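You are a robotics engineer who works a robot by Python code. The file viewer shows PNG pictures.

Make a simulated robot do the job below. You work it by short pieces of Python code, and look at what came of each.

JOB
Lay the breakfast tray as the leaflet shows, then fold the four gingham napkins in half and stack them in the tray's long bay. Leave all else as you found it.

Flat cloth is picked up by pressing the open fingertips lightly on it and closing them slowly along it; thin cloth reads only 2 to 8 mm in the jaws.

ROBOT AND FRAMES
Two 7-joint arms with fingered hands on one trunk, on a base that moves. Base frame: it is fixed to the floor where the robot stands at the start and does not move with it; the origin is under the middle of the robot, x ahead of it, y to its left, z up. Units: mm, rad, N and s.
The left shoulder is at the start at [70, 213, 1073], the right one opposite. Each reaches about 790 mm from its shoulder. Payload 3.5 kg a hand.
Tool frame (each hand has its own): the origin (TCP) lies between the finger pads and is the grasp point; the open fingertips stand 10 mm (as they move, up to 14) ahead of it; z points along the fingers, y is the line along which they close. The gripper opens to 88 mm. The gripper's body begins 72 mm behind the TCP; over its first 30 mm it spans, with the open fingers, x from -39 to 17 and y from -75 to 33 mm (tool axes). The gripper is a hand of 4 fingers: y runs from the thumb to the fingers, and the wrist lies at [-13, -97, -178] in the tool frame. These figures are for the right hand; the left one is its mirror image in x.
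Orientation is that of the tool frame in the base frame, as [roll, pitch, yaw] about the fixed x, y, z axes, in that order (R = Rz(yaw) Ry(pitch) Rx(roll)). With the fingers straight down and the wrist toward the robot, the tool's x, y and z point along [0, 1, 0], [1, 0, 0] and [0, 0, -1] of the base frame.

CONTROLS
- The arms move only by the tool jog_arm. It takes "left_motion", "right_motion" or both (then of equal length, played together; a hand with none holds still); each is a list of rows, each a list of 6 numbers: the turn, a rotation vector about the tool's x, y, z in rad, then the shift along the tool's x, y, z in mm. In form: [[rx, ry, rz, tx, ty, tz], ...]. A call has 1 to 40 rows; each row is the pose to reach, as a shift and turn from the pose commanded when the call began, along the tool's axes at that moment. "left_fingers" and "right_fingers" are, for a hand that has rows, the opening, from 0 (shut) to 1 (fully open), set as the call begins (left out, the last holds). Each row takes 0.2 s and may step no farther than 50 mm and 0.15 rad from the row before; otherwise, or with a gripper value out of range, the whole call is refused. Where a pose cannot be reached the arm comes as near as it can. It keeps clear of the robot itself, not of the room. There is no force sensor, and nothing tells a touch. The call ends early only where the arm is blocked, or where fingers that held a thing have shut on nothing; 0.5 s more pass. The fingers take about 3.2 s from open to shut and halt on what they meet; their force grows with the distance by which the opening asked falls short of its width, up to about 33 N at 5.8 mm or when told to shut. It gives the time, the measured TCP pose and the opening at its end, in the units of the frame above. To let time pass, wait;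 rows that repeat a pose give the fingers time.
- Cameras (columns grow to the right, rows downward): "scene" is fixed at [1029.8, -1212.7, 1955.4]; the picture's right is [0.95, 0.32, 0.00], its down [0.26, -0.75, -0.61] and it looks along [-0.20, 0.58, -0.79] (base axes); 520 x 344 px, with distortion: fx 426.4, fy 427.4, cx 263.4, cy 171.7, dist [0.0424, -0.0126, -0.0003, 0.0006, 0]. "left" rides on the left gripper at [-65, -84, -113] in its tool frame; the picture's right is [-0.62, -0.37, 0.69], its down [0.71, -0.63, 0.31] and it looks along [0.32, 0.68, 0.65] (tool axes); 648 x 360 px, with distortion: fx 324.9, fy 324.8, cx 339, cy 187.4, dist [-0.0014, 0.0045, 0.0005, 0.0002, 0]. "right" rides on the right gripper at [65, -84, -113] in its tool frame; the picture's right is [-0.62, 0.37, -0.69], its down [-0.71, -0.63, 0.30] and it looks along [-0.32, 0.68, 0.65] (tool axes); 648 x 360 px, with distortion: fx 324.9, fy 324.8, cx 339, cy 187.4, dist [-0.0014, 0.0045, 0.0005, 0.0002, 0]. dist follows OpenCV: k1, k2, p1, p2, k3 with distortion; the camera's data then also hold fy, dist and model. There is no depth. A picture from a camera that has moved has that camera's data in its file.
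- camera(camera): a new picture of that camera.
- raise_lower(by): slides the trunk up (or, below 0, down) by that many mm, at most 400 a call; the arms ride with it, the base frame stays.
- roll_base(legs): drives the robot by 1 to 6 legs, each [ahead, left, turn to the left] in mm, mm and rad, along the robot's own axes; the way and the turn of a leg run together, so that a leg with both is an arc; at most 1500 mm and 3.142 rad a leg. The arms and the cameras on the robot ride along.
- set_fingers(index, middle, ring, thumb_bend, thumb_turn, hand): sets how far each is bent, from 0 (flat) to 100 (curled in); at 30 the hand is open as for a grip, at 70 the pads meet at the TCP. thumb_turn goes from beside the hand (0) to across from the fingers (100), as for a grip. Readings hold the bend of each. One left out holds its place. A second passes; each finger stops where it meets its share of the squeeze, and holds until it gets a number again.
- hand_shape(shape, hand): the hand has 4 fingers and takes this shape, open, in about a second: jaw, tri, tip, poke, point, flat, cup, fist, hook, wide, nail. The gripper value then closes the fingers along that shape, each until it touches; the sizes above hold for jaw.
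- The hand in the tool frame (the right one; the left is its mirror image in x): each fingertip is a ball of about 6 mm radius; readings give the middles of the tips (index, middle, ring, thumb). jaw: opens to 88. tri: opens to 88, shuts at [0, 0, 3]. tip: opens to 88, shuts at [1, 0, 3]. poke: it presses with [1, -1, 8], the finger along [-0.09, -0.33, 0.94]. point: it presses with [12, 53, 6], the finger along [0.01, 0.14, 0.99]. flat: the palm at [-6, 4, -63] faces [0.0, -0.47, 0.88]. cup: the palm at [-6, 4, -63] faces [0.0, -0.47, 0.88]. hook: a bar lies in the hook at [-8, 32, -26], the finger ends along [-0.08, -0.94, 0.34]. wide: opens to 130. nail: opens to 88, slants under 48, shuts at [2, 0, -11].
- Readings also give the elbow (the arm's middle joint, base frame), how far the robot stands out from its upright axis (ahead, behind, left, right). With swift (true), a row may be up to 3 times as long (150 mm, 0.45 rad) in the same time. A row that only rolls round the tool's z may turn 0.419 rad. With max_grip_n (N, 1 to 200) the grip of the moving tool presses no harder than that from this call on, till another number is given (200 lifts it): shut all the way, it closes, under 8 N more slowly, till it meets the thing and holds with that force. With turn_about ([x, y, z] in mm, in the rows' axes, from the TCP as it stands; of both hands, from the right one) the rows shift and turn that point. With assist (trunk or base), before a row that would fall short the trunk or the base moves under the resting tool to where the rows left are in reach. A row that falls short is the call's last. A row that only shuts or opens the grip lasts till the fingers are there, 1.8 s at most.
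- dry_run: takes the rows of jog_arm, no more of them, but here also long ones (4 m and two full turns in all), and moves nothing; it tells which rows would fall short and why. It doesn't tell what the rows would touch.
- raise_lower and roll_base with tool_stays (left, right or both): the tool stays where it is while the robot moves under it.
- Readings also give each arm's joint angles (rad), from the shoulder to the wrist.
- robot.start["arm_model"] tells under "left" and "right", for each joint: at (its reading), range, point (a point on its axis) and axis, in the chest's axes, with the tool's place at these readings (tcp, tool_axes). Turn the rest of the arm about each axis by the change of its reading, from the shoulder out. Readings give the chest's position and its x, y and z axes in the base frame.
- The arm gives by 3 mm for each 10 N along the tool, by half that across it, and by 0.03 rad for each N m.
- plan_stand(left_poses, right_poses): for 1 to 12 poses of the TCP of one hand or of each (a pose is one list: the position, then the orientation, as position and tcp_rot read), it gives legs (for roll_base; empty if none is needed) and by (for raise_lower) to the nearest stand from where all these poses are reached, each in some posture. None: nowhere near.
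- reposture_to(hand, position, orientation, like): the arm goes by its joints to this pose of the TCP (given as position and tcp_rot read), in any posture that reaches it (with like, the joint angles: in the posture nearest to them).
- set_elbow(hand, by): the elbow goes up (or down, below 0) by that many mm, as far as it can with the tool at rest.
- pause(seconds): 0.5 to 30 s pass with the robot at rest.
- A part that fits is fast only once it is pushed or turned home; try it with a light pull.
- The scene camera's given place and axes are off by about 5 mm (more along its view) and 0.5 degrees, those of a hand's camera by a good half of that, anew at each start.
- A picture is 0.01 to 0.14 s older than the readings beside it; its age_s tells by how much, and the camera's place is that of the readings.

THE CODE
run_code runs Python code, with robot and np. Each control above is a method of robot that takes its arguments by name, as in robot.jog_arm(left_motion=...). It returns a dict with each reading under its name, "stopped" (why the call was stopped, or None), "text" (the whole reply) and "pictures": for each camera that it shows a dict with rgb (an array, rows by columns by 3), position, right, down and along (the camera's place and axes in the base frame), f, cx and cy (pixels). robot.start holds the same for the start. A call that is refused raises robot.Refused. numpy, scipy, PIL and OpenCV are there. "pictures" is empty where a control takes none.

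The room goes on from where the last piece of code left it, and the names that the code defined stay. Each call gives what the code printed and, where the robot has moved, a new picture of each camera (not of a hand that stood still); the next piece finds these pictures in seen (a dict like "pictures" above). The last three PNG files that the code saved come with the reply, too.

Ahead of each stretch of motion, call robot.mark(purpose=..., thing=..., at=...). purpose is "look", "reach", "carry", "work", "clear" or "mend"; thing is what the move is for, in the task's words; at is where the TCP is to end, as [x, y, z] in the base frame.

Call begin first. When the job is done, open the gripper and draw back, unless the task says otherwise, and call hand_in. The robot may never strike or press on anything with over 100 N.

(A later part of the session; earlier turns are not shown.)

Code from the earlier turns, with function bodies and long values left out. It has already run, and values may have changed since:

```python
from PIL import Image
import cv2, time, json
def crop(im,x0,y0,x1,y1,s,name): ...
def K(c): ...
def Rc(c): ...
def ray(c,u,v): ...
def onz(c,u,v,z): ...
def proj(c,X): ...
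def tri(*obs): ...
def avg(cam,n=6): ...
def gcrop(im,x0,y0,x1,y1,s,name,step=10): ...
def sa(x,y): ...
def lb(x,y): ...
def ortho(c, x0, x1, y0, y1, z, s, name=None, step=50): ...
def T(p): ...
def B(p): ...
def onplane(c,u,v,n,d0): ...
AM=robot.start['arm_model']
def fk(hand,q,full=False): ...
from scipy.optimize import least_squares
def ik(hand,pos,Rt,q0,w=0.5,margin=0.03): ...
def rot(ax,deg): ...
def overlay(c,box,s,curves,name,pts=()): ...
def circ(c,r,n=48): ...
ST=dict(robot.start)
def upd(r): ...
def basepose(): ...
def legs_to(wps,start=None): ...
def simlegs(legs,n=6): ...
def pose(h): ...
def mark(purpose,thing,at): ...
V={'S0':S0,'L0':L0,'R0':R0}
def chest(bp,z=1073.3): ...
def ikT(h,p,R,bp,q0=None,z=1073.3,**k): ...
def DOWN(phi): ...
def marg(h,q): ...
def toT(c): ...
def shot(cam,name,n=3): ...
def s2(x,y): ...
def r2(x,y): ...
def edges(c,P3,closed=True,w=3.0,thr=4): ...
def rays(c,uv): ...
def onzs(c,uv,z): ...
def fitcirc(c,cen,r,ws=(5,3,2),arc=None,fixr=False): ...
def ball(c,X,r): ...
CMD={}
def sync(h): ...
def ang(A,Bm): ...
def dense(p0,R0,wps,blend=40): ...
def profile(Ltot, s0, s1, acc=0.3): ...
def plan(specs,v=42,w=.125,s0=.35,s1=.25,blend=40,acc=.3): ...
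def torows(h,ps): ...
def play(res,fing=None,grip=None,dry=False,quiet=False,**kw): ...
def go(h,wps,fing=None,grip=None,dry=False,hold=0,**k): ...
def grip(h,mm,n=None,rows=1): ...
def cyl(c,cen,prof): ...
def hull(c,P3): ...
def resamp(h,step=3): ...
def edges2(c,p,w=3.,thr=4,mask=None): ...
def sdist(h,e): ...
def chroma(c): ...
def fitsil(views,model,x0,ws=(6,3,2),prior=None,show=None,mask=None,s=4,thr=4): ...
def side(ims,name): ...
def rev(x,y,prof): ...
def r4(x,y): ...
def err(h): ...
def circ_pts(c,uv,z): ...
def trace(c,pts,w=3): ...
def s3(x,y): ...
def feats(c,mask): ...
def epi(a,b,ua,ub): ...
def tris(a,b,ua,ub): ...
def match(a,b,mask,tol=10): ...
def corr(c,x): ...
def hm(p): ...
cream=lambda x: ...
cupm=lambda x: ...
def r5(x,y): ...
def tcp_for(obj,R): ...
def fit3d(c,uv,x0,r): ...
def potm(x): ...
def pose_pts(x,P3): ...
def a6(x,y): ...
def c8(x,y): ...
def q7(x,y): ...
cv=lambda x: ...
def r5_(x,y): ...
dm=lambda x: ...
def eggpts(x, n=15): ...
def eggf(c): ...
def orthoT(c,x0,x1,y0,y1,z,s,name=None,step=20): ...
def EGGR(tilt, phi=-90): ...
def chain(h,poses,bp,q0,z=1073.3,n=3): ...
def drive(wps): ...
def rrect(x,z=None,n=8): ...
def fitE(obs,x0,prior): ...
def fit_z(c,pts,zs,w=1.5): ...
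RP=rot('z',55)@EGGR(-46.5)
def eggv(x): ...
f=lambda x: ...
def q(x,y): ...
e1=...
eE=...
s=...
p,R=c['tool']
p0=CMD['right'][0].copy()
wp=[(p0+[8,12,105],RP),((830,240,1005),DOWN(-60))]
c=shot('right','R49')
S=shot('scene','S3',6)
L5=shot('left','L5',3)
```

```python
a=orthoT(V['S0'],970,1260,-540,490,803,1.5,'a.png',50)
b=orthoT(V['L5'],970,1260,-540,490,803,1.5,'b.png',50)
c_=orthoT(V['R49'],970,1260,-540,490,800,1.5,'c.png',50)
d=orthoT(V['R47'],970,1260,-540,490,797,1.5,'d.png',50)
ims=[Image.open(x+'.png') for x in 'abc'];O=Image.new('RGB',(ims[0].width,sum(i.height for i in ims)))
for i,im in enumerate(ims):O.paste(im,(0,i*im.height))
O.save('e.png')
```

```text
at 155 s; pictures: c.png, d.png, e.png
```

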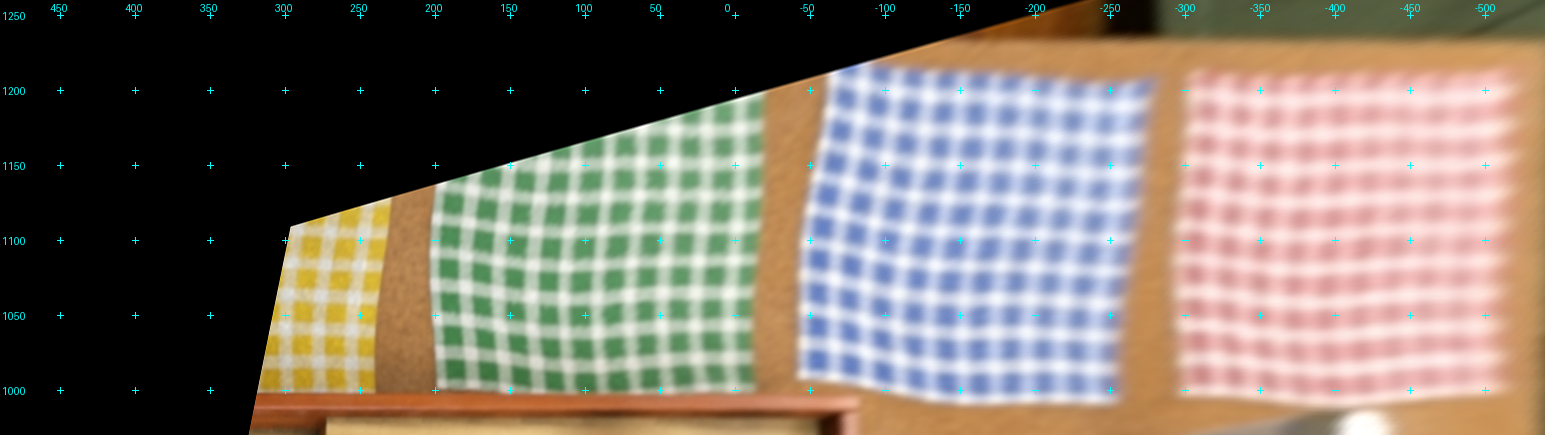

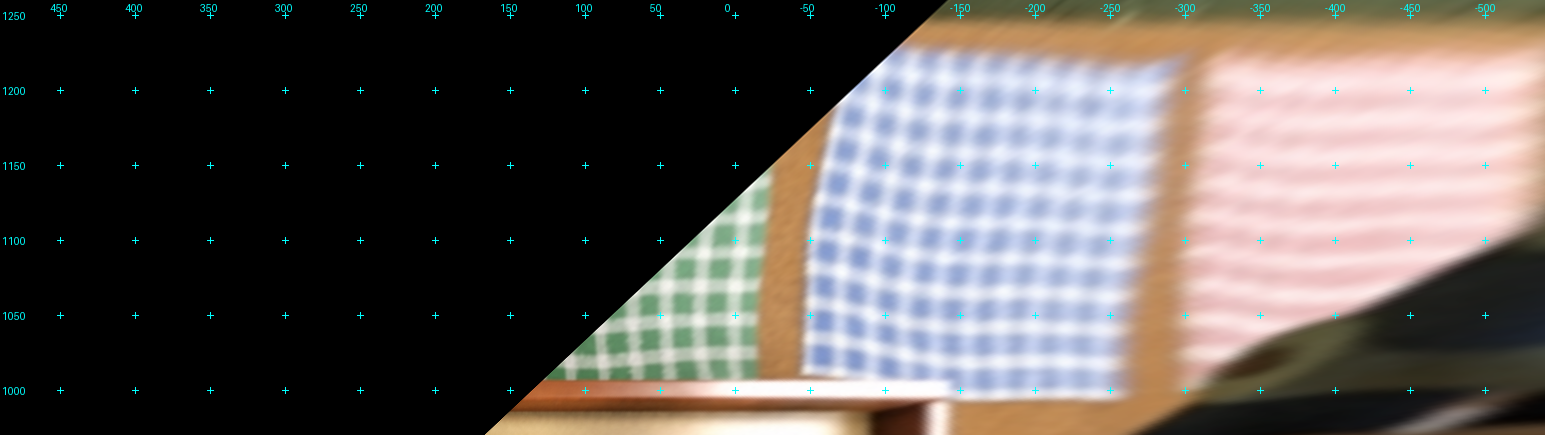

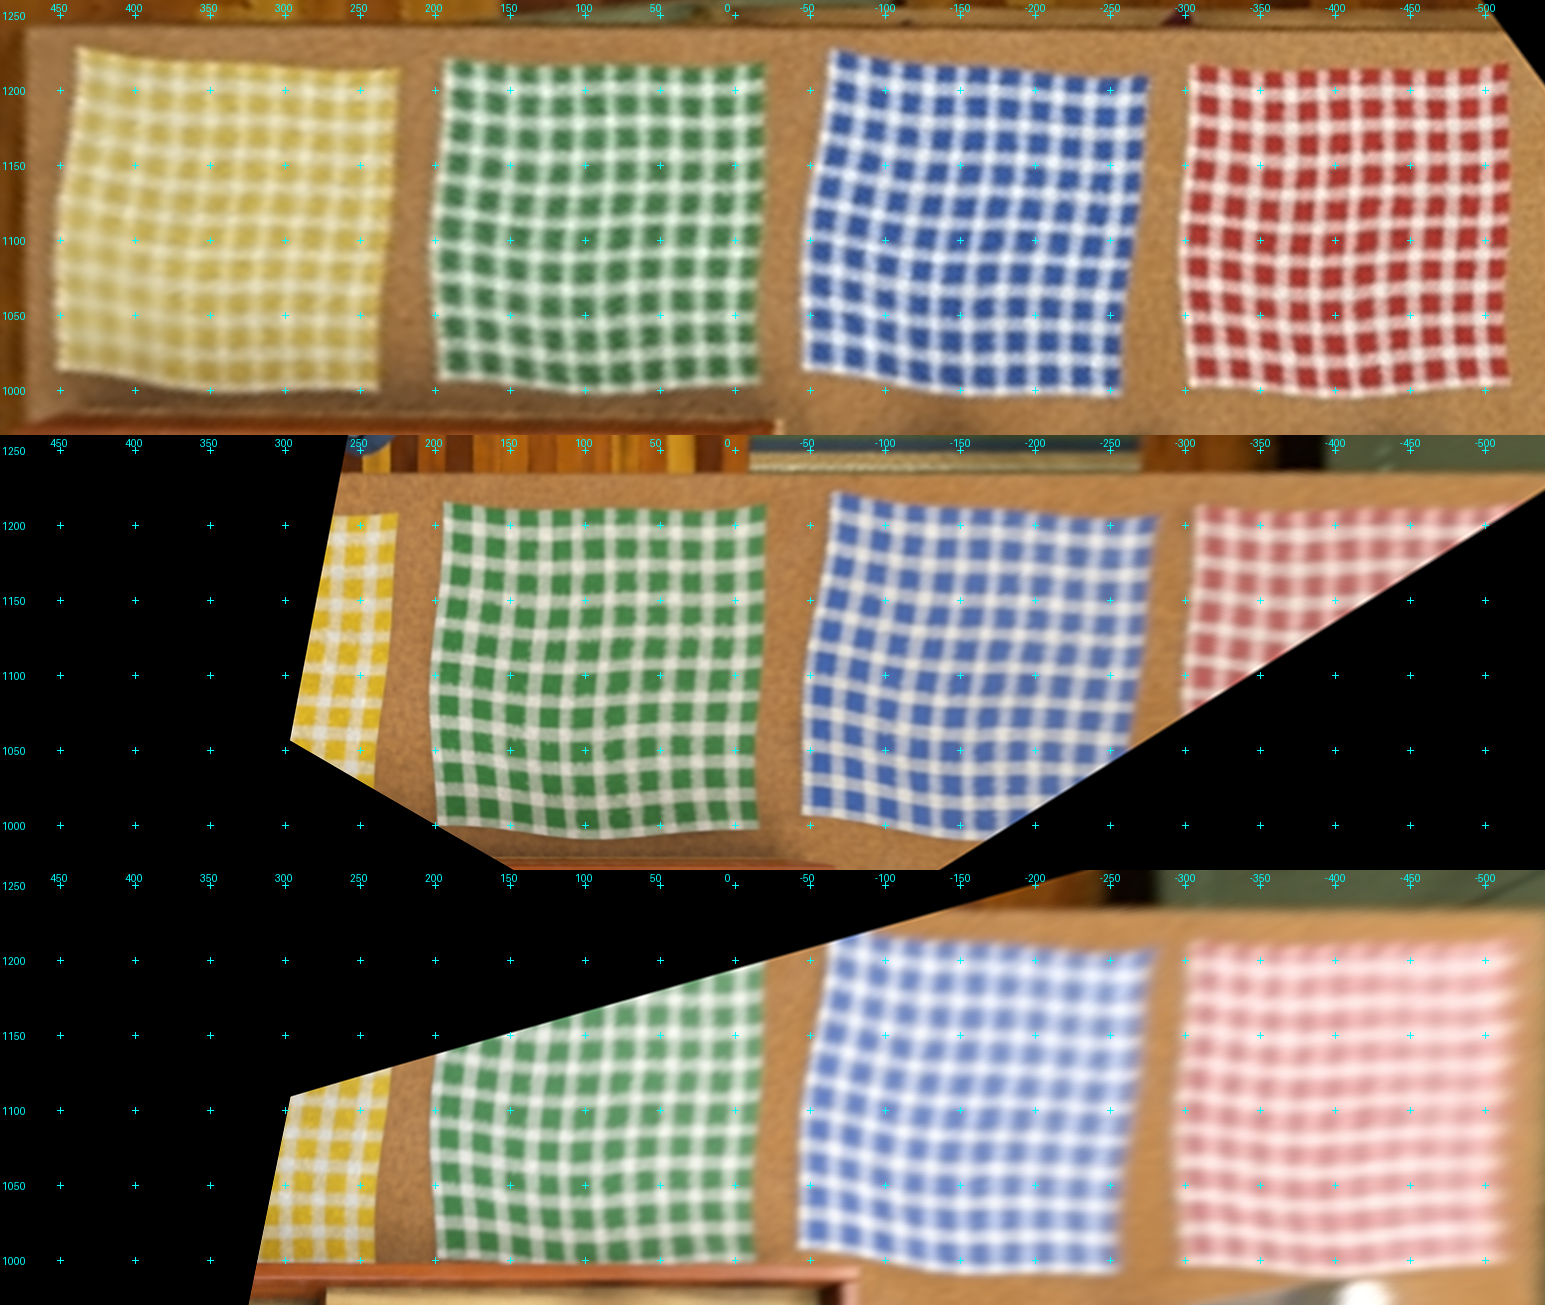

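```python
def sa(x,y): return (245+x/8-.5,55+y/8-.5)
print('bay floor corners',[onz(V['S0'],*sa(*p),810) for p in((652,160),(1075,345))],'rim inner',[onz(V['S0'],*sa(*p),838) for p in((657,118),(1107,315),(600,905),(132,638))],'insert edge',[onz(V['S0'],*sa(*p),828) for p in((497,290),(940,490))])
for bp in[(1512,40,-125),(1512,0,-125),(1512,0,-115),(1530,-40,-135),(1512,80,-115),(1512,-50,-125)]:
    b0=-408
    wr,qr=chain('right',[((1000,-300,1000),DOWN(-110)),((1025,b0,810),DOWN(-78)),((1025,b0,1010),DOWN(-78))],bp,ST['right_joint angles'])
    wl,ql=chain('left',[((1195,b0,810),DOWN(-102)),((1195,b0,1010),DOWN(-102))],bp,ST['left_joint angles'])
    ws,qs=chain('right',[((949,-268,860),DOWN(-135)),((906,188,870),DOWN(170)),((826,-359,860),DOWN(-135)),((906,246,870),DOWN(165))],bp,ST['right_joint angles'])
    print(bp,'R %.1f'%wr,[marg('right',q) for q in qr],'L %.1f'%wl,[marg('left',q) for q in ql],'SP %.1f'%ws,[marg('right',q) for q in qs])
print(ST['left_joint angles'],ql)
```

```text
bay floor corners [array([725.5, 428.9, 810. ]), array([964.3, 431.8, 810. ])] rim inner [array([725.7, 427.1, 838. ]), array([976.2, 428.4, 838. ]), array([971.8, -23.1, 838. ]), array([724.3, -17.8, 838. ])] insert edge [array([725. , 280.8, 828. ]), array([965.3, 286.7, 828. ])]
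(1512, 40, -125) R 0.0 ['0.32@j1', '0.46@j2', '0.50@j2'] L 0.0 ['0.14@j2', '0.20@j2'] SP 0.0 ['0.41@j2', '0.18@j1', '0.55@j2', '0.23@j1']
(1512, 0, -125) R 0.0 ['0.24@j1', '0.49@j2', '0.51@j2'] L 0.0 ['0.08@j2', '0.17@j2'] SP 0.0 ['0.45@j2', '0.12@j1', '0.55@j2', '0.20@j1']
(1512, 0, -115) R 0.0 ['0.12@j1', '0.66@j2', '0.41@j1'] L 11.9 ['0.08@j2', '0.08@j2'] SP 0.0 ['0.47@j1', '0.08@j1', '0.67@j2', '0.14@j1']
(1530, -40, -135) R 0.0 ['0.30@j1', '0.40@j2', '0.45@j2'] L 0.0 ['0.15@j2', '0.15@j5'] SP 0.0 ['0.39@j2', '0.25@j1', '0.49@j2', '0.30@j1']
(1512, 80, -115) R 0.0 ['0.30@j1', '0.60@j2', '0.62@j2'] L 9.8 ['0.08@j2', '0.08@j2'] SP 0.0 ['0.53@j2', '0.09@j1', '0.69@j2', '0.17@j1']
(1512, -50, -125) R 0.0 ['0.14@j1', '0.54@j2', '0.43@j1'] L 0.0 ['0.08@j2', '0.08@j5'] SP 0.0 ['0.48@j4', '0.08@j1', '0.58@j2', '0.17@j1']
[2.484, -0.164, 0.949, 1.223, 1.019, -0.463, -0.143] [array([ 1.9, -0.3,  1.1,  1.5,  1.4,  0.1,  0.6]), array([ 2.4, -0.3,  1.2,  1.4,  1.4, -0.3,  0.4])]
at 155 s; pictures: none, as the robot has not moved
```

```python
def mg(h,q):
    rg=np.array(AM[h]['range']);return np.minimum(q-rg[:,0],rg[:,1]-q).min()
def bestmarg(h,p,R,bp,q0,z=1073.3):
    for m in(.5,.4,.3,.2,.1,.03):
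        q,e=ikT(h,p,R,bp,q0,z,margin=m)
        if e<.5:return m,q
    return -1,q
t0=time.time();res=[]
for hd in(-120,-130,-140,-150):
  for A in(1512,1570):
    for db in(250,330,410,490):
        bp=(A,db,hd);ms=[]
        for z in(810,1000):
            ms.append(bestmarg('right',(1025,0,z),DOWN(-80),bp,ST['right_joint angles'])[0]);ms.append(bestmarg('left',(1195,0,z),DOWN(-100),bp,ST['left_joint angles'])[0])
        res.append((min(ms),bp,ms))
for r in sorted(res,key=lambda r:-r[0])[:14]:print(r)
print(time.time()-t0)
```

```text
(0.3, (1512, 490, -130), [0.4, 0.3, 0.4, 0.3])
(0.3, (1512, 410, -140), [0.5, 0.3, 0.4, 0.3])
(0.2, (1512, 410, -130), [0.5, 0.2, 0.5, 0.2])
(0.2, (1570, 410, -140), [0.3, 0.2, 0.2, 0.2])
(0.2, (1512, 330, -150), [0.5, 0.2, 0.4, 0.2])
(0.2, (1570, 330, -150), [0.4, 0.2, 0.3, 0.2])
(0.1, (1512, 490, -120), [0.5, 0.1, 0.5, 0.1])
(0.1, (1512, 330, -140), [0.5, 0.1, 0.5, 0.2])
(0.1, (1570, 330, -140), [0.5, 0.1, 0.5, 0.1])
(0.1, (1512, 250, -150), [0.5, 0.1, 0.5, 0.2])
(0.1, (1570, 250, -150), [0.5, 0.1, 0.5, 0.1])
(0.03, (1512, 410, -120), [0.5, 0.03, 0.5, 0.03])
(0.03, (1512, 330, -130), [0.5, 0.03, 0.4, 0.1])
(0.03, (1570, 410, -130), [0.5, 0.1, 0.5, 0.03])
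3.5886776447296143
at 155 s; pictures: none, as the robot has not moved
```

```python
mark('reach','salt shaker',[947,-268,848])
drive([(1330,850,-100),(1600,520,-126),(1518,-20,-134)])
c=shot('right','R50');L6=shot('left','L6');S=shot('scene','S4',3);print(pose('right')[0],pose('left')[0])
gcrop(c['rgb'],60,0,460,360,3,'a.png',20)
```

```text
t 163.1 base [1522.8  -11.2 -133.8] {'left': (array([ 0.7, -1.8,  0.2]), np.float64(0.01)), 'right': (array([ 0.8, -3.1,  2.5]), np.float64(0.009))}
[ 985.3 -134.6 1007.5] [1102.5 -388.9 1068.4]
at 163 s; pictures: scene, right, left, a.png
```

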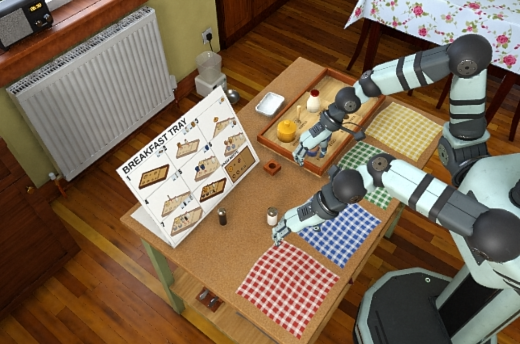

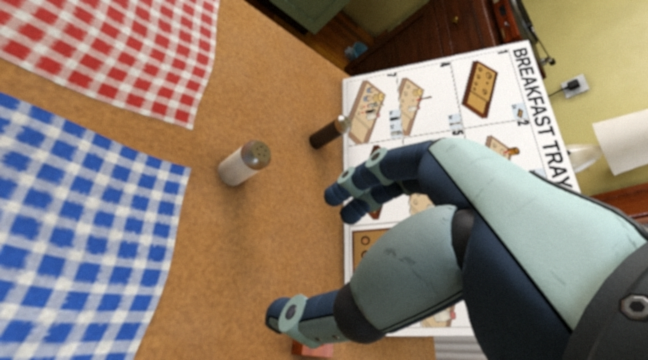

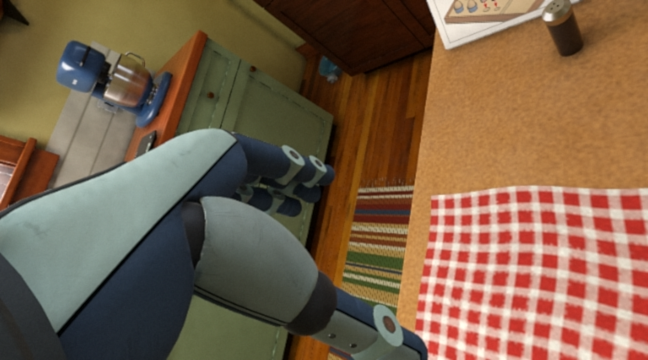

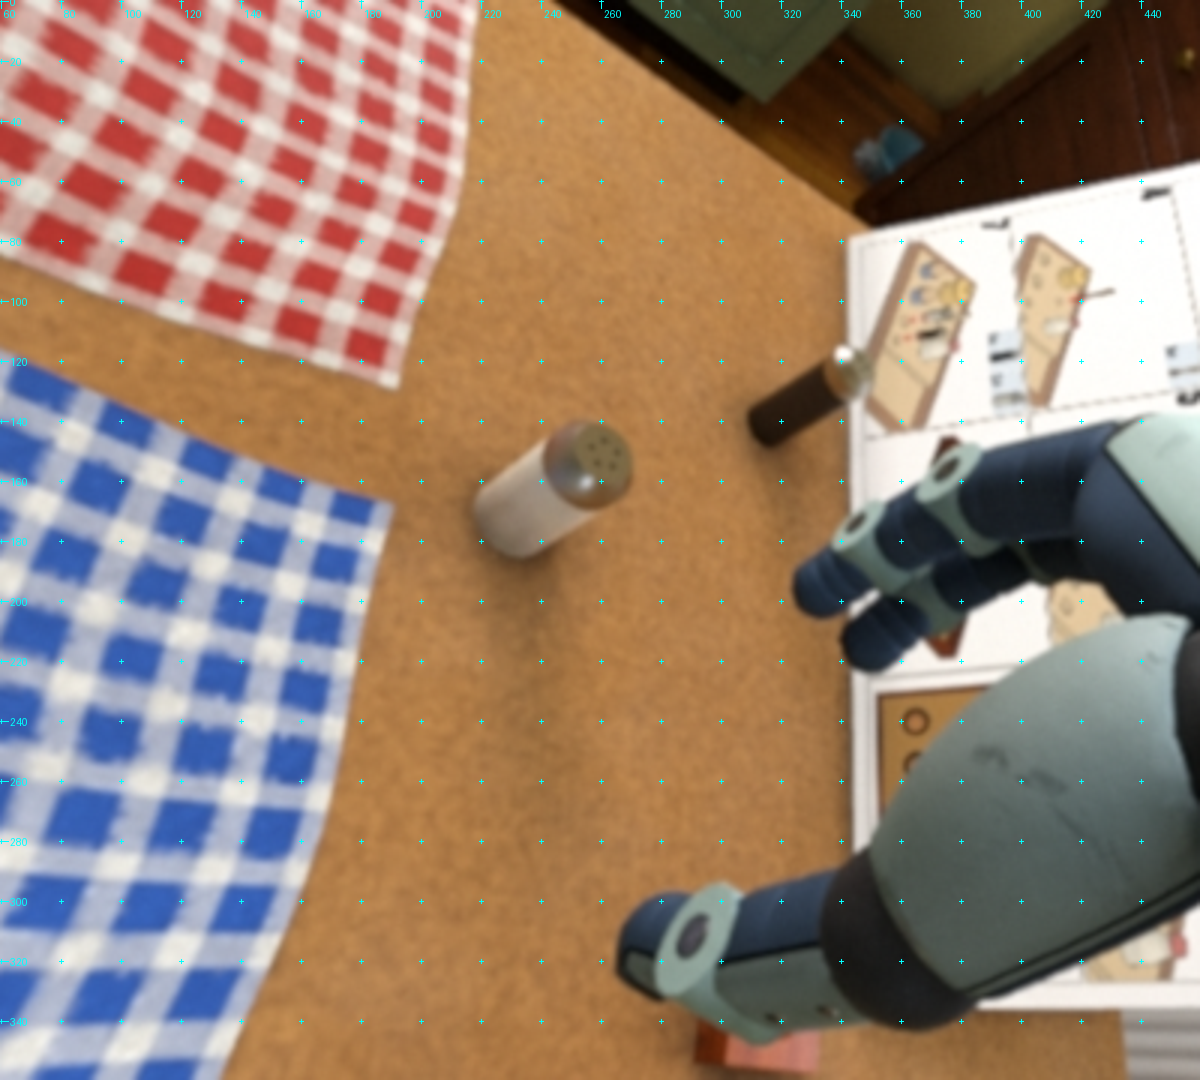

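```python
c=V['R50']
print('corner',onz(c,*r4(398,387),797),onz(c,*r4(393,502),797),'pepper',onz(c,*r4(770,424),797),onz(c,*r4(853,368),864),'salt',onz(c,*r4(517,515),797),onz(c,*r4(603,455),860))
print(tri((c,*r4(853,368)),(V['L6'],557,9)))
o=onz(c,*r4(770,424),797)
mark('reach','pepper shaker',[o[0],o[1],852])
wp=[((o[0]+10,o[1]+15,965),DOWN(-138)),((o[0],o[1]+2,897),DOWN(-140))]
go('right',wp,blend=50,dry=True)
go('right',wp,blend=50,fing=48)
c=shot('right','R51')
gcrop(c['rgb'],140,150,400,360,4,'a.png',20)
```

```text
corner [ 994.  -305.4  797. ] [ 987.8 -260.   797. ] pepper [ 818.5 -366.1  797. ] [ 825.5 -360.9  864. ] salt [ 942.7 -270.7  797. ] [ 943.  -269.1  860. ]
(array([ 825.5, -359. ,  867.3]), [2.322707552063694, 2.322707552063601])
11 rows: every row is in reach
right fingertips at the last pose, as now bent (base frame): [[644.0, -618.0, 897.0], [639.0, -605.0, 897.0], [669.0, -577.0, 947.0], [703.0, -586.0, 897.0]]
right t=166.3 at [ 820.4 -369.4  900.8] err [ 2.  -5.3  3.8] rot err mrad [-11.5  -5.    9.1] open 47.7
at 166 s; pictures: scene, right, a.png
```

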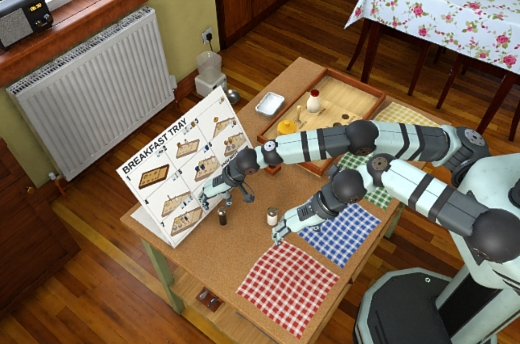

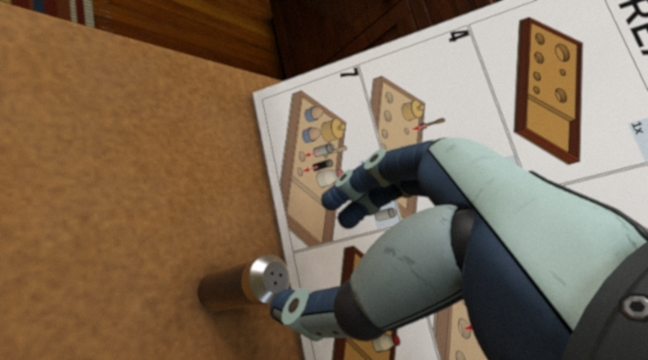

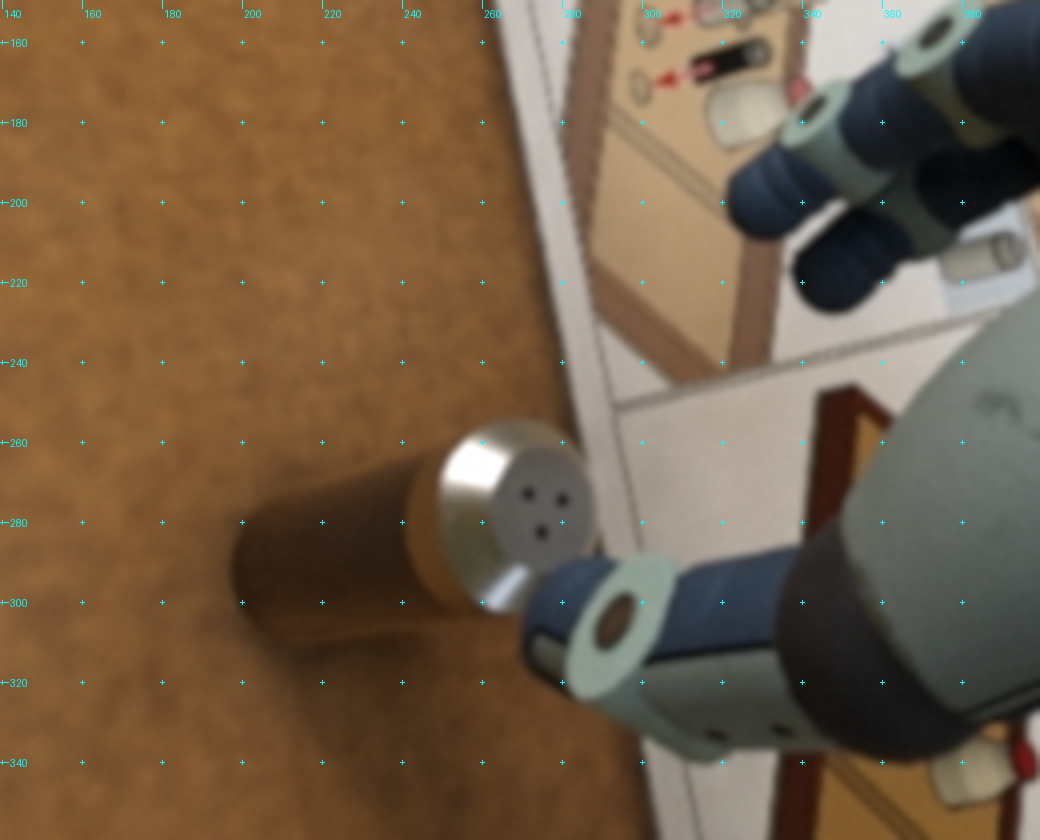

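```python
c=V['R51']
def q(x,y): return (140+x/4-.5,150+y/4-.5)
eb=trace(c,[q(*p) for p in[(280,497),(245,530),(232,570),(243,612),(280,640)]],2)
et=trace(c,[q(*p) for p in[(505,611),(460,580),(439,520),(450,458),(490,424),(530,421),(570,445)]],1.5)
for z in(796,799,802): print('foot',z,circ_pts(c,eb,z))
for z in(858,861,864): print('cap',z,circ_pts(c,et,z))
print([onz(c,*q(544,508),z) for z in(864,867,870)])
print(onz(c,254,92,799),onz(V['R50'],*r4(848,238),799))
```

```text
foot 796 (array([ 826.5, -361.5,   12.5]), np.float64(0.05531289887381341))
foot 799 (array([ 827.8, -361.5,   12.3]), np.float64(0.054376406001994226))
foot 802 (array([ 829.2, -361.5,   12.1]), np.float64(0.0536769135276014))
cap 858 (array([ 824.3, -361. ,   12.9]), np.float64(0.099209476390131))
cap 861 (array([ 826.3, -361. ,   12.6]), np.float64(0.09746137968721946))
cap 864 (array([ 828.2, -361. ,   12.4]), np.float64(0.09570699635830326))
[array([ 825. , -361.1,  864. ]), array([ 827. , -361.2,  867. ]), array([ 829. , -361.2,  870. ])]
[ 765.5 -521.   799. ] [ 761.8 -523.4  799. ]
at 166 s; pictures: none, as the robot has not moved
```

```python
t=tcp_for([827.3,-361.3,856],DOWN(-140))-err('right')-[0,0,.7]
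go('right',[t+[0,0,24],t],v=20,blend=10)
grip('right',5,9)
print(ST['right_fingertips'])
c=shot('right','R52',2)
if 12<ST['right_opening']<26:
    mark('carry','pepper shaker',[907,246,865])
    p0=CMD['right'][0].copy()
    wp=[p0+[4,4,110],((900,-50,985),DOWN(-160)),((905,248,975),DOWN(165)),(905,248,897)]
    go('right',wp,blend=[55,100,45],dry=True)
    go('right',wp,blend=[55,100,45])
    c=shot('right','R53')
gcrop(c['rgb'],0,100,400,360,3,'a.png',20)
```

```text
right t=167.6 at [ 827.4 -362.3  854.2] err [ 3.  -5.1  2.7] rot err mrad [-4.2 -2.8  7.1] open 47.7
right t=169.1 at [ 827.3 -362.1  854.3] err [ 2.8 -4.9  2.8] rot err mrad [-4.2 -2.8  7.1] open 19.5
[[7.1, 14.3, 2.9], [-6.1, 14.3, 2.6], [-20.5, -5.9, -50.9], [-0.3, -16.4, 2.6]]
21 rows: every row is in reach
right fingertips at the last pose, as now bent (base frame): [[919.0, -38.0, 894.0], [926.0, -26.0, 894.0], [951.0, -25.0, 948.0], [949.0, -48.0, 895.0]]
right t=174.3 at [903.3 243.3 897. ] err [-1.7 -4.7  0. ] rot err mrad [-8.2 -3.6  7. ] open 19.5
at 174 s; pictures: scene, right, a.png
```

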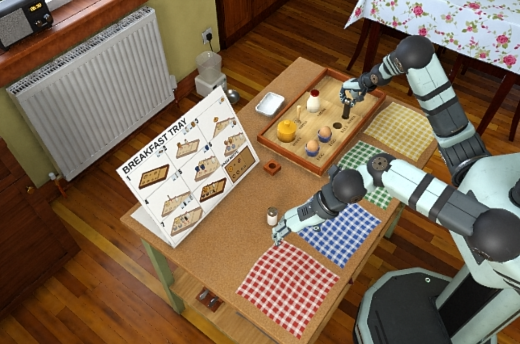

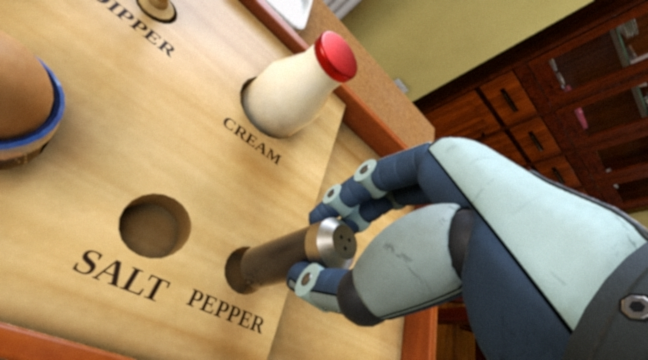

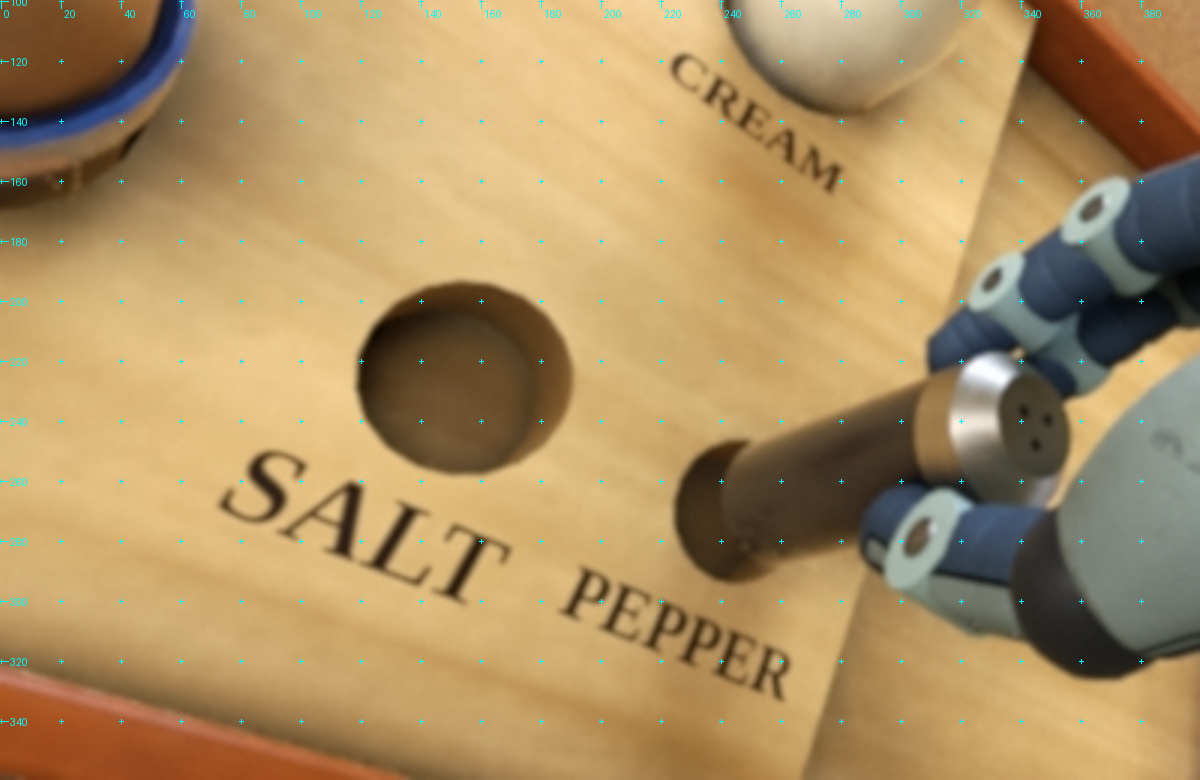

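```python
c=V['R53']
def q(x,y): return (x/3-.5,100+y/3-.5)
e1=trace(c,[q(*p) for p in[(357,375),(385,315),(460,281),(535,305),(573,375),(540,445),(465,474),(390,445),(362,400)]],2)
e2=trace(c,[q(*p) for p in[(748,441),(715,447),(685,475),(675,515),(688,555),(725,581),(755,579)]],1.5)
for z in(820,823,826): print(z,circ_pts(c,e1,z),circ_pts(c,e2,z))
eb=trace(c,[q(*p) for p in[(750,448),(730,468),(722,500),(727,530)]],1.5)
es=np.vstack([trace(c,[q(*p) for p in[(765,440),(840,408),(915,378)]],2),trace(c,[q(*p) for p in[(790,559),(825,552),(855,545)]],2)])
et=trace(c,[q(*p) for p in[(975,485),(953,440),(955,390),(975,358)]],1.5)
def rod(x,r,h): 
    top=np.array([x[2],x[3],x[4]+h]);return np.vstack([circ([x[0],x[1],x[4]+1],r),circ(top,r)])
for zb in(838,841):
    f=lambda x:np.r_[sdist(hull(c,rod([*x,zb],12.2,55)),np.vstack([eb,es])),(x[2:]-[904.7,243.2])*3]
    s=least_squares(f,[905,243,905,243],jac=lambda x:np.stack([(f(x+d)-f(x-d))/.1 for d in np.eye(4)*.05],1));print(zb,s.x,np.median(abs(s.fun)))
print([onz(c,*q(1036,425),z) for z in(907,910)])
gcrop(c['rgb'],215,230,300,305,10,'a.png',10)
```

```text
820 (array([901.7, 187. ,  17.7]), np.float64(0.05263763950347489)) (array([902.2, 245.5,  14.6]), np.float64(0.045163410950880944))
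823 (array([902.7, 186.6,  17.4]), np.float64(0.051836080352851255)) (array([903.3, 244.2,  14.3]), np.float64(0.04445316556190537))
826 (array([903.8, 186.1,  17.1]), np.float64(0.05103352027441943)) (array([904.3, 242.8,  14.1]), np.float64(0.043742876722832946))
838 [903.1 243.6 904.2 243.5] 0.4390558650605267
841 [904.  242.3 904.2 243.6] 0.600404774736738
[array([900.8, 246.7, 907. ]), array([902.7, 244.2, 910. ])]
at 174 s; pictures: a.png
```

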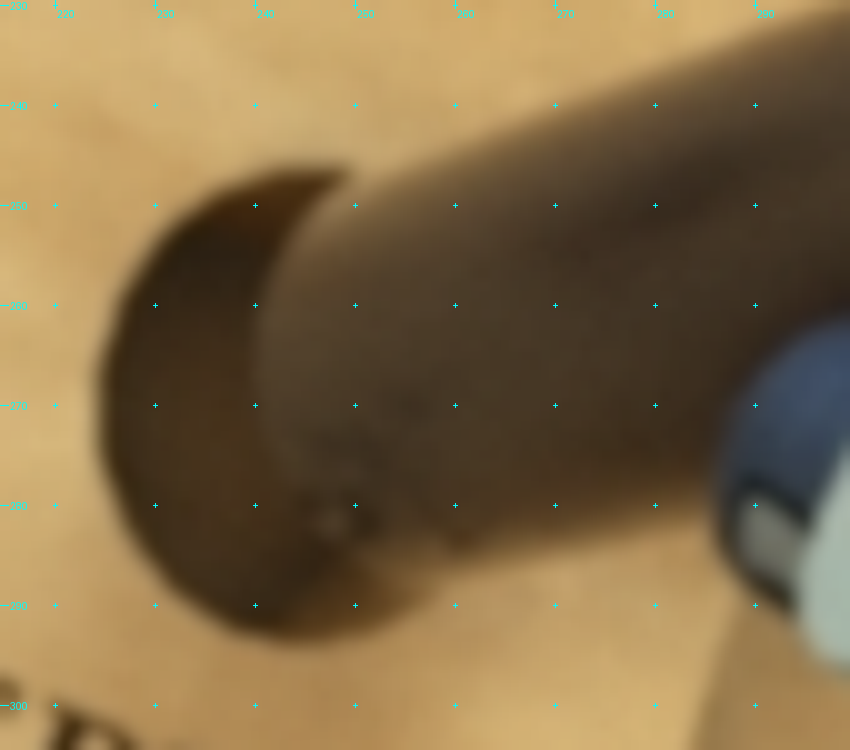

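```python
p0=CMD['right'][0].copy()
go('right',[p0+[-.4,1.9,-7],p0+[-.4,1.9,-36.5]],v=9,blend=4)
c=shot('right','R54',2)
gcrop(c['rgb'],200,170,420,360,4,'a.png',20)
```

```text
right t=176.0 at [903.7 244.2 863.5] err [-0.9 -5.7  3. ] rot err mrad [-8.9  1.7  7. ] open 19.5
at 176 s; pictures: scene, right, a.png
```

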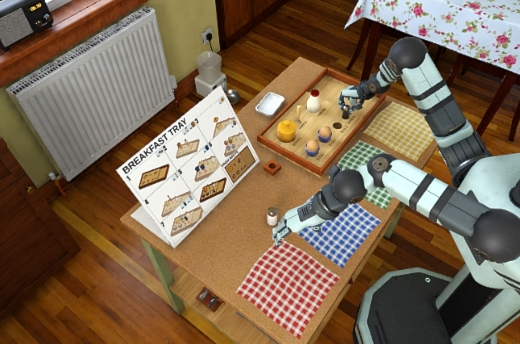

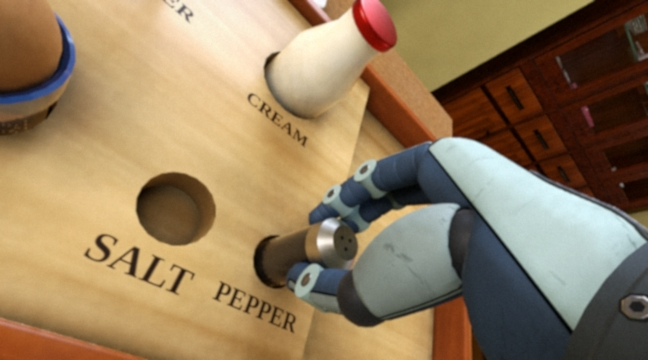

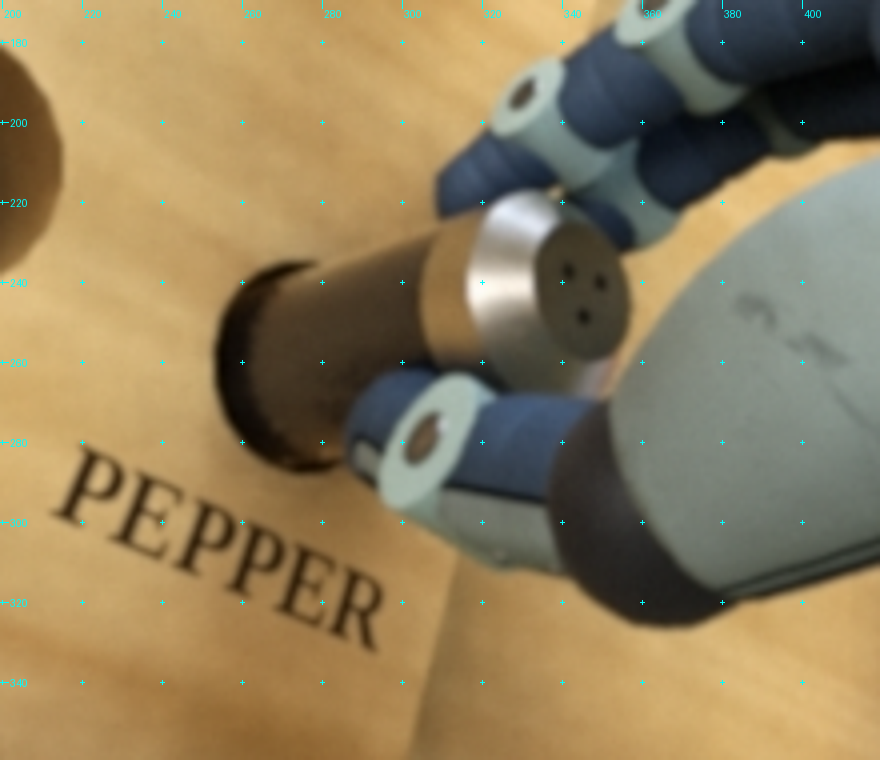

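```python
mark('clear','pepper shaker',[904,244,950])
grip('right',52)
mark('reach','salt shaker',[946,-267,848])
p0=CMD['right'][0].copy()
wp=[p0+[0,0,90],((925,-20,960),DOWN(-170)),((944,-262,950),DOWN(-150)),(944,-262,888)]
go('right',wp,blend=[45,100,45],v=46,dry=True)
go('right',wp,blend=[45,100,45],v=46)
c=shot('right','R55')
gcrop(c['rgb'],140,150,400,360,4,'a.png',20)
```

```text
right t=177.6 at [903.7 244.7 860.9] err [-0.9 -5.2  0.4] rot err mrad [-7.7 -1.7  7. ] open 50.7
17 rows: every row is in reach
right fingertips at the last pose, as now bent (base frame): [[793.0, -553.0, 888.0], [789.0, -539.0, 888.0], [823.0, -516.0, 938.0], [853.0, -532.0, 888.0]]
right t=181.6 at [ 946.  -267.   891.2] err [ 2.  -5.   3.2] rot err mrad [-3.  -4.8  3.6] open 51.7
at 182 s; pictures: scene, right, a.png
```

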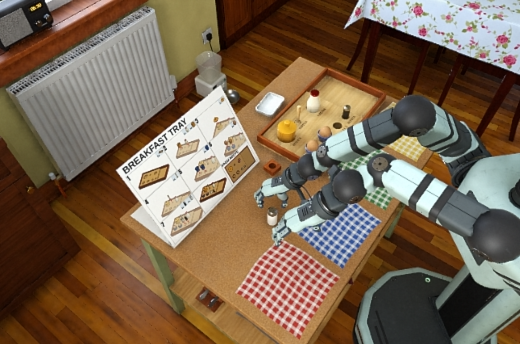

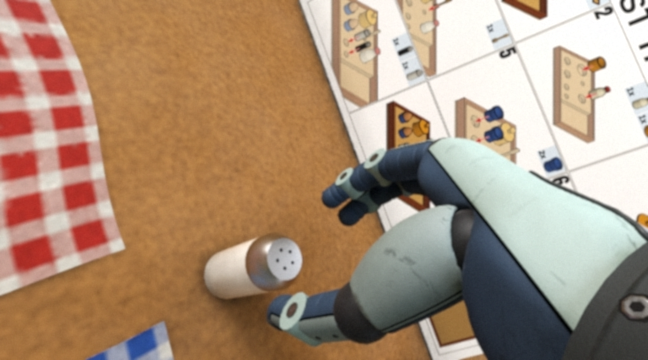

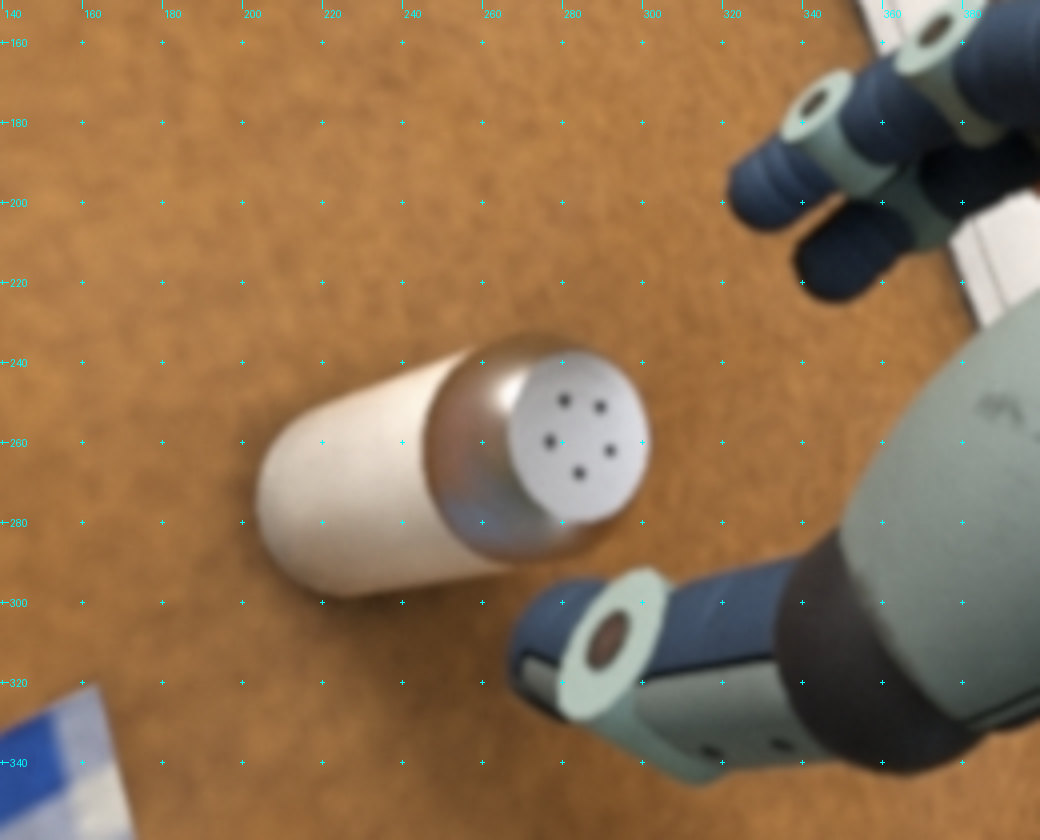

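```python
c=V['R55']
def q(x,y): return (140+x/4-.5,150+y/4-.5)
eb=trace(c,[q(*p) for p in[(310,412),(272,445),(257,500),(272,555),(310,588),(345,597)]],2)
for z in(797,800): print('foot',z,circ_pts(c,eb,z))
print([onz(c,*q(581,435),z) for z in(857,860,863)])
o=(onz(c,*q(581,435),860)[:2]+circ_pts(c,eb,798.5)[0][:2])/2;print(o)
t=tcp_for([*o,847],DOWN(-150))-err('right')
go('right',[t+[0,0,24],t],v=20,blend=10)
grip('right',10,9)
print(ST['right_fingertips'])
c=shot('right','R56',2)
if 18<ST['right_opening']<32:
    mark('carry','salt shaker',[903,187,856])
    p0=CMD['right'][0].copy()
    wp=[p0+[0,4,115],((925,-20,975),DOWN(-170)),((903,192,970),DOWN(170)),(903,192,888)]
    go('right',wp,blend=[55,100,45])
    c=shot('right','R57')
gcrop(c['rgb'],0,100,400,360,3,'a.png',20)
```

```text
foot 797 (array([ 947.7, -267.4,   15.4]), np.float64(0.044108529923946094))
foot 800 (array([ 949.2, -267.6,   15.2]), np.float64(0.04354410987661961))
[array([ 944.3, -266.2,  857. ]), array([ 946.4, -266.5,  860. ]), array([ 948.6, -266.8,  863. ])]
[ 947.4 -267. ]
right t=183.0 at [ 945.9 -268.3  847.1] err [ 1.6 -5.3  3.3] rot err mrad [-4.3 -6.6  1.6] open 51.7
right t=184.5 at [ 946.3 -268.5  846.9] err [ 1.9 -5.5  3.1] rot err mrad [-4.3 -6.6  3.6] open 23.0
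[[8.0, 16.4, 2.6], [-7.9, 17.7, 3.6], [-20.6, -5.8, -50.6], [-1.3, -19.5, 1.5]]
right t=188.5 at [902.5 187.6 888. ] err [-0.5 -4.4  0. ] rot err mrad [-6.1 -5.6  1.8] open 22.6
at 189 s; pictures: scene, right, a.png
```

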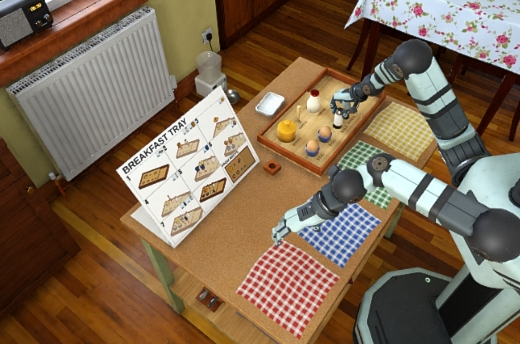

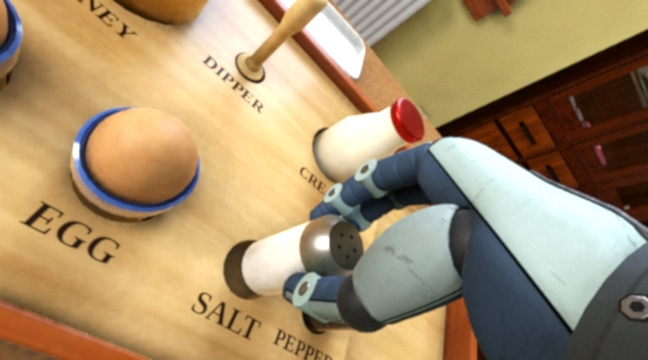

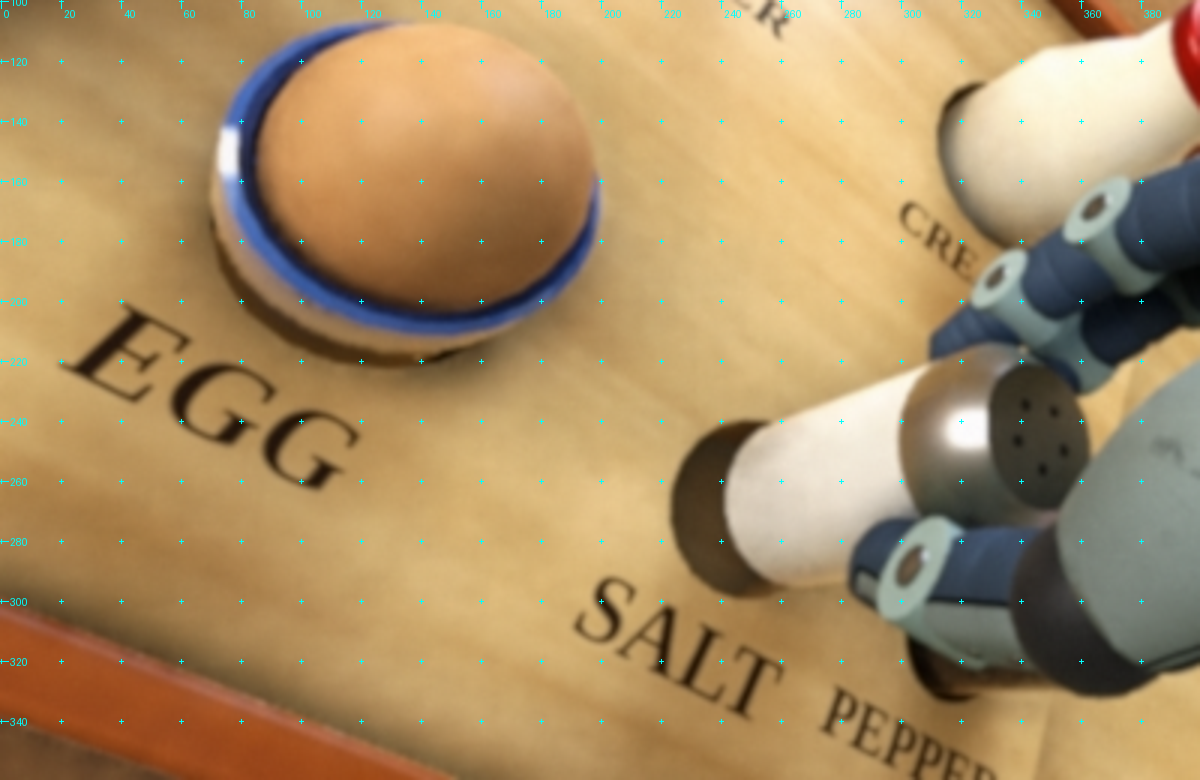

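```python
c=V['R57']
def q(x,y): return (x/3-.5,100+y/3-.5)
e2=trace(c,[q(*p) for p in[(765,422),(725,424),(688,455),(671,505),(682,555),(715,588),(750,597),(772,590)]],1.5)
eb=trace(c,[q(*p) for p in[(760,430),(735,458),(725,498),(733,540),(755,572),(785,587)]],1.5)
h=circ_pts(c,e2,823)[0];f_=circ_pts(c,eb,840.5)[0];print(h,f_)
d=h[:2]-f_[:2];print(d)
if np.linalg.norm(d)<5:
    p0=CMD['right'][0].copy()
    go('right',[p0+[d[0]-.2,d[1]+.5,-7],p0+[d[0]-.2,d[1]+.5,-34]],v=9,blend=4)
    c=shot('right','R58',2)
    gcrop(c['rgb'],200,170,420,360,4,'a.png',20)
```

```text
[904.  187.   17.3] [904.9 187.5  15.5]
[-0.9 -0.5]
right t=190.2 at [901.3 186.9 856.6] err [-0.6 -5.1  2.6] rot err mrad [-5.9 -4.6  1.8] open 22.6
at 190 s; pictures: scene, right, a.png
```

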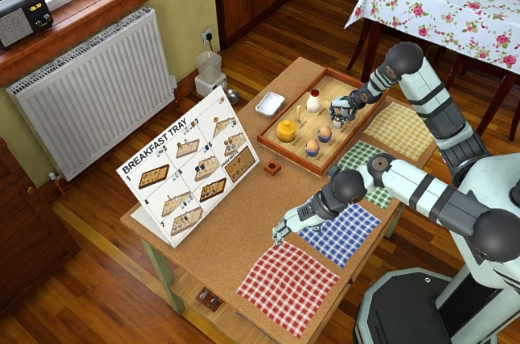

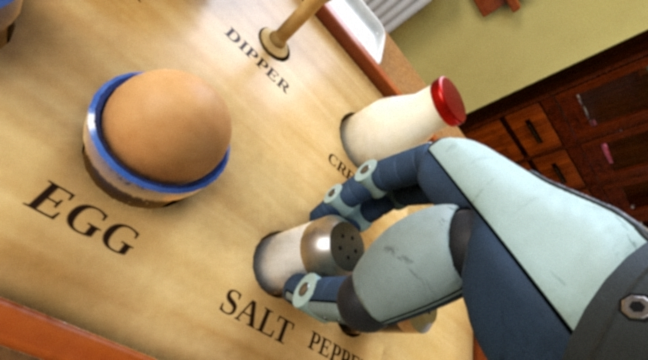

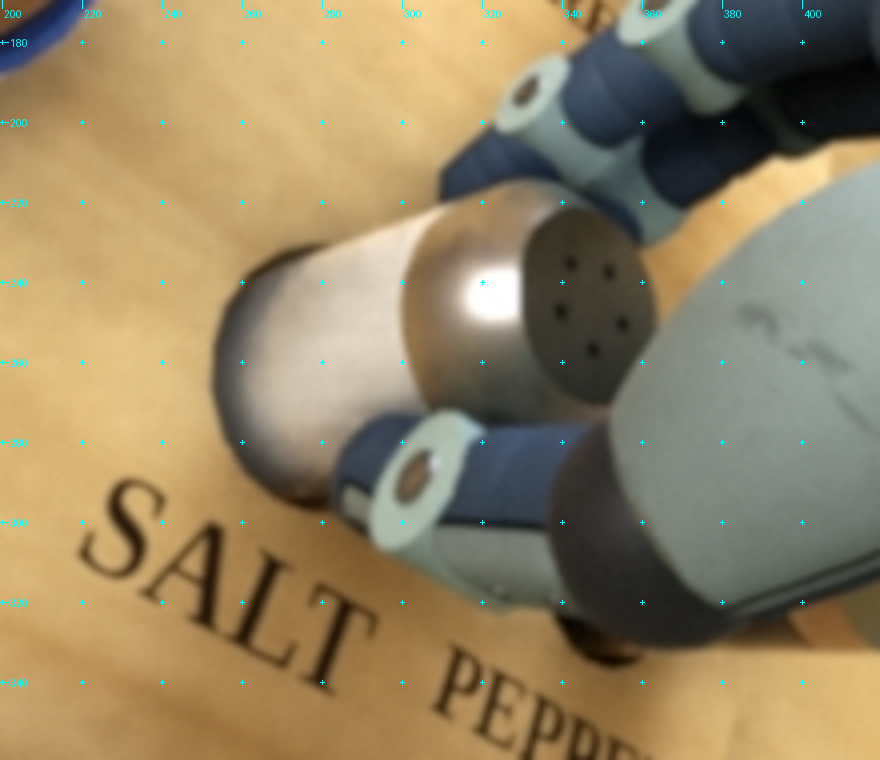

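```python
mark('clear','salt shaker',[930,100,970])
grip('right',46)
p0=CMD['right'][0].copy()
go('right',[p0+[0,0,95],((960,20,975),DOWN(-160))],blend=45,s1=.5)
r=upd(robot.hand_shape(shape='jaw',hand='right'))
S=shot('scene','S5',4)
gcrop(S['rgb'],245,55,395,185,7,'a.png')
orthoT(V['L6'],960,1260,-560,-260,803,3,'b.png',20)
YW=8
specs={'right':[((1010,-330,965),DOWN(-100)),((1015,-405,880),DOWN(-90+YW))],'left':[((1180,-405,975),DOWN(-110)),((1186,-408,880),DOWN(-90-YW))]}
res=plan(specs,blend=60);play(res,dry=True)
```

```text
right t=191.7 at [901.5 186.3 854.5] err [-0.4 -5.7  0.5] rot err mrad [-8.  -5.3  1.8] open 46.1
right t=193.9 at [959.6  15.4 977. ] err [-0.4 -4.6  2. ] rot err mrad [-0.3 -5.   5.2] open 46.4
14 rows: every row is in reach
left fingertips at the last pose, as now bent (base frame): [[986.0, -792.0, 880.0], [998.0, -799.0, 879.0], [1011.0, -804.0, 882.0], [1032.0, -704.0, 880.0]]
right fingertips at the last pose, as now bent (base frame): [[845.0, -747.0, 882.0], [831.0, -743.0, 880.0], [818.0, -736.0, 882.0], [855.0, -647.0, 883.0]]
at 195 s; pictures: scene, right, a.png, b.png
```

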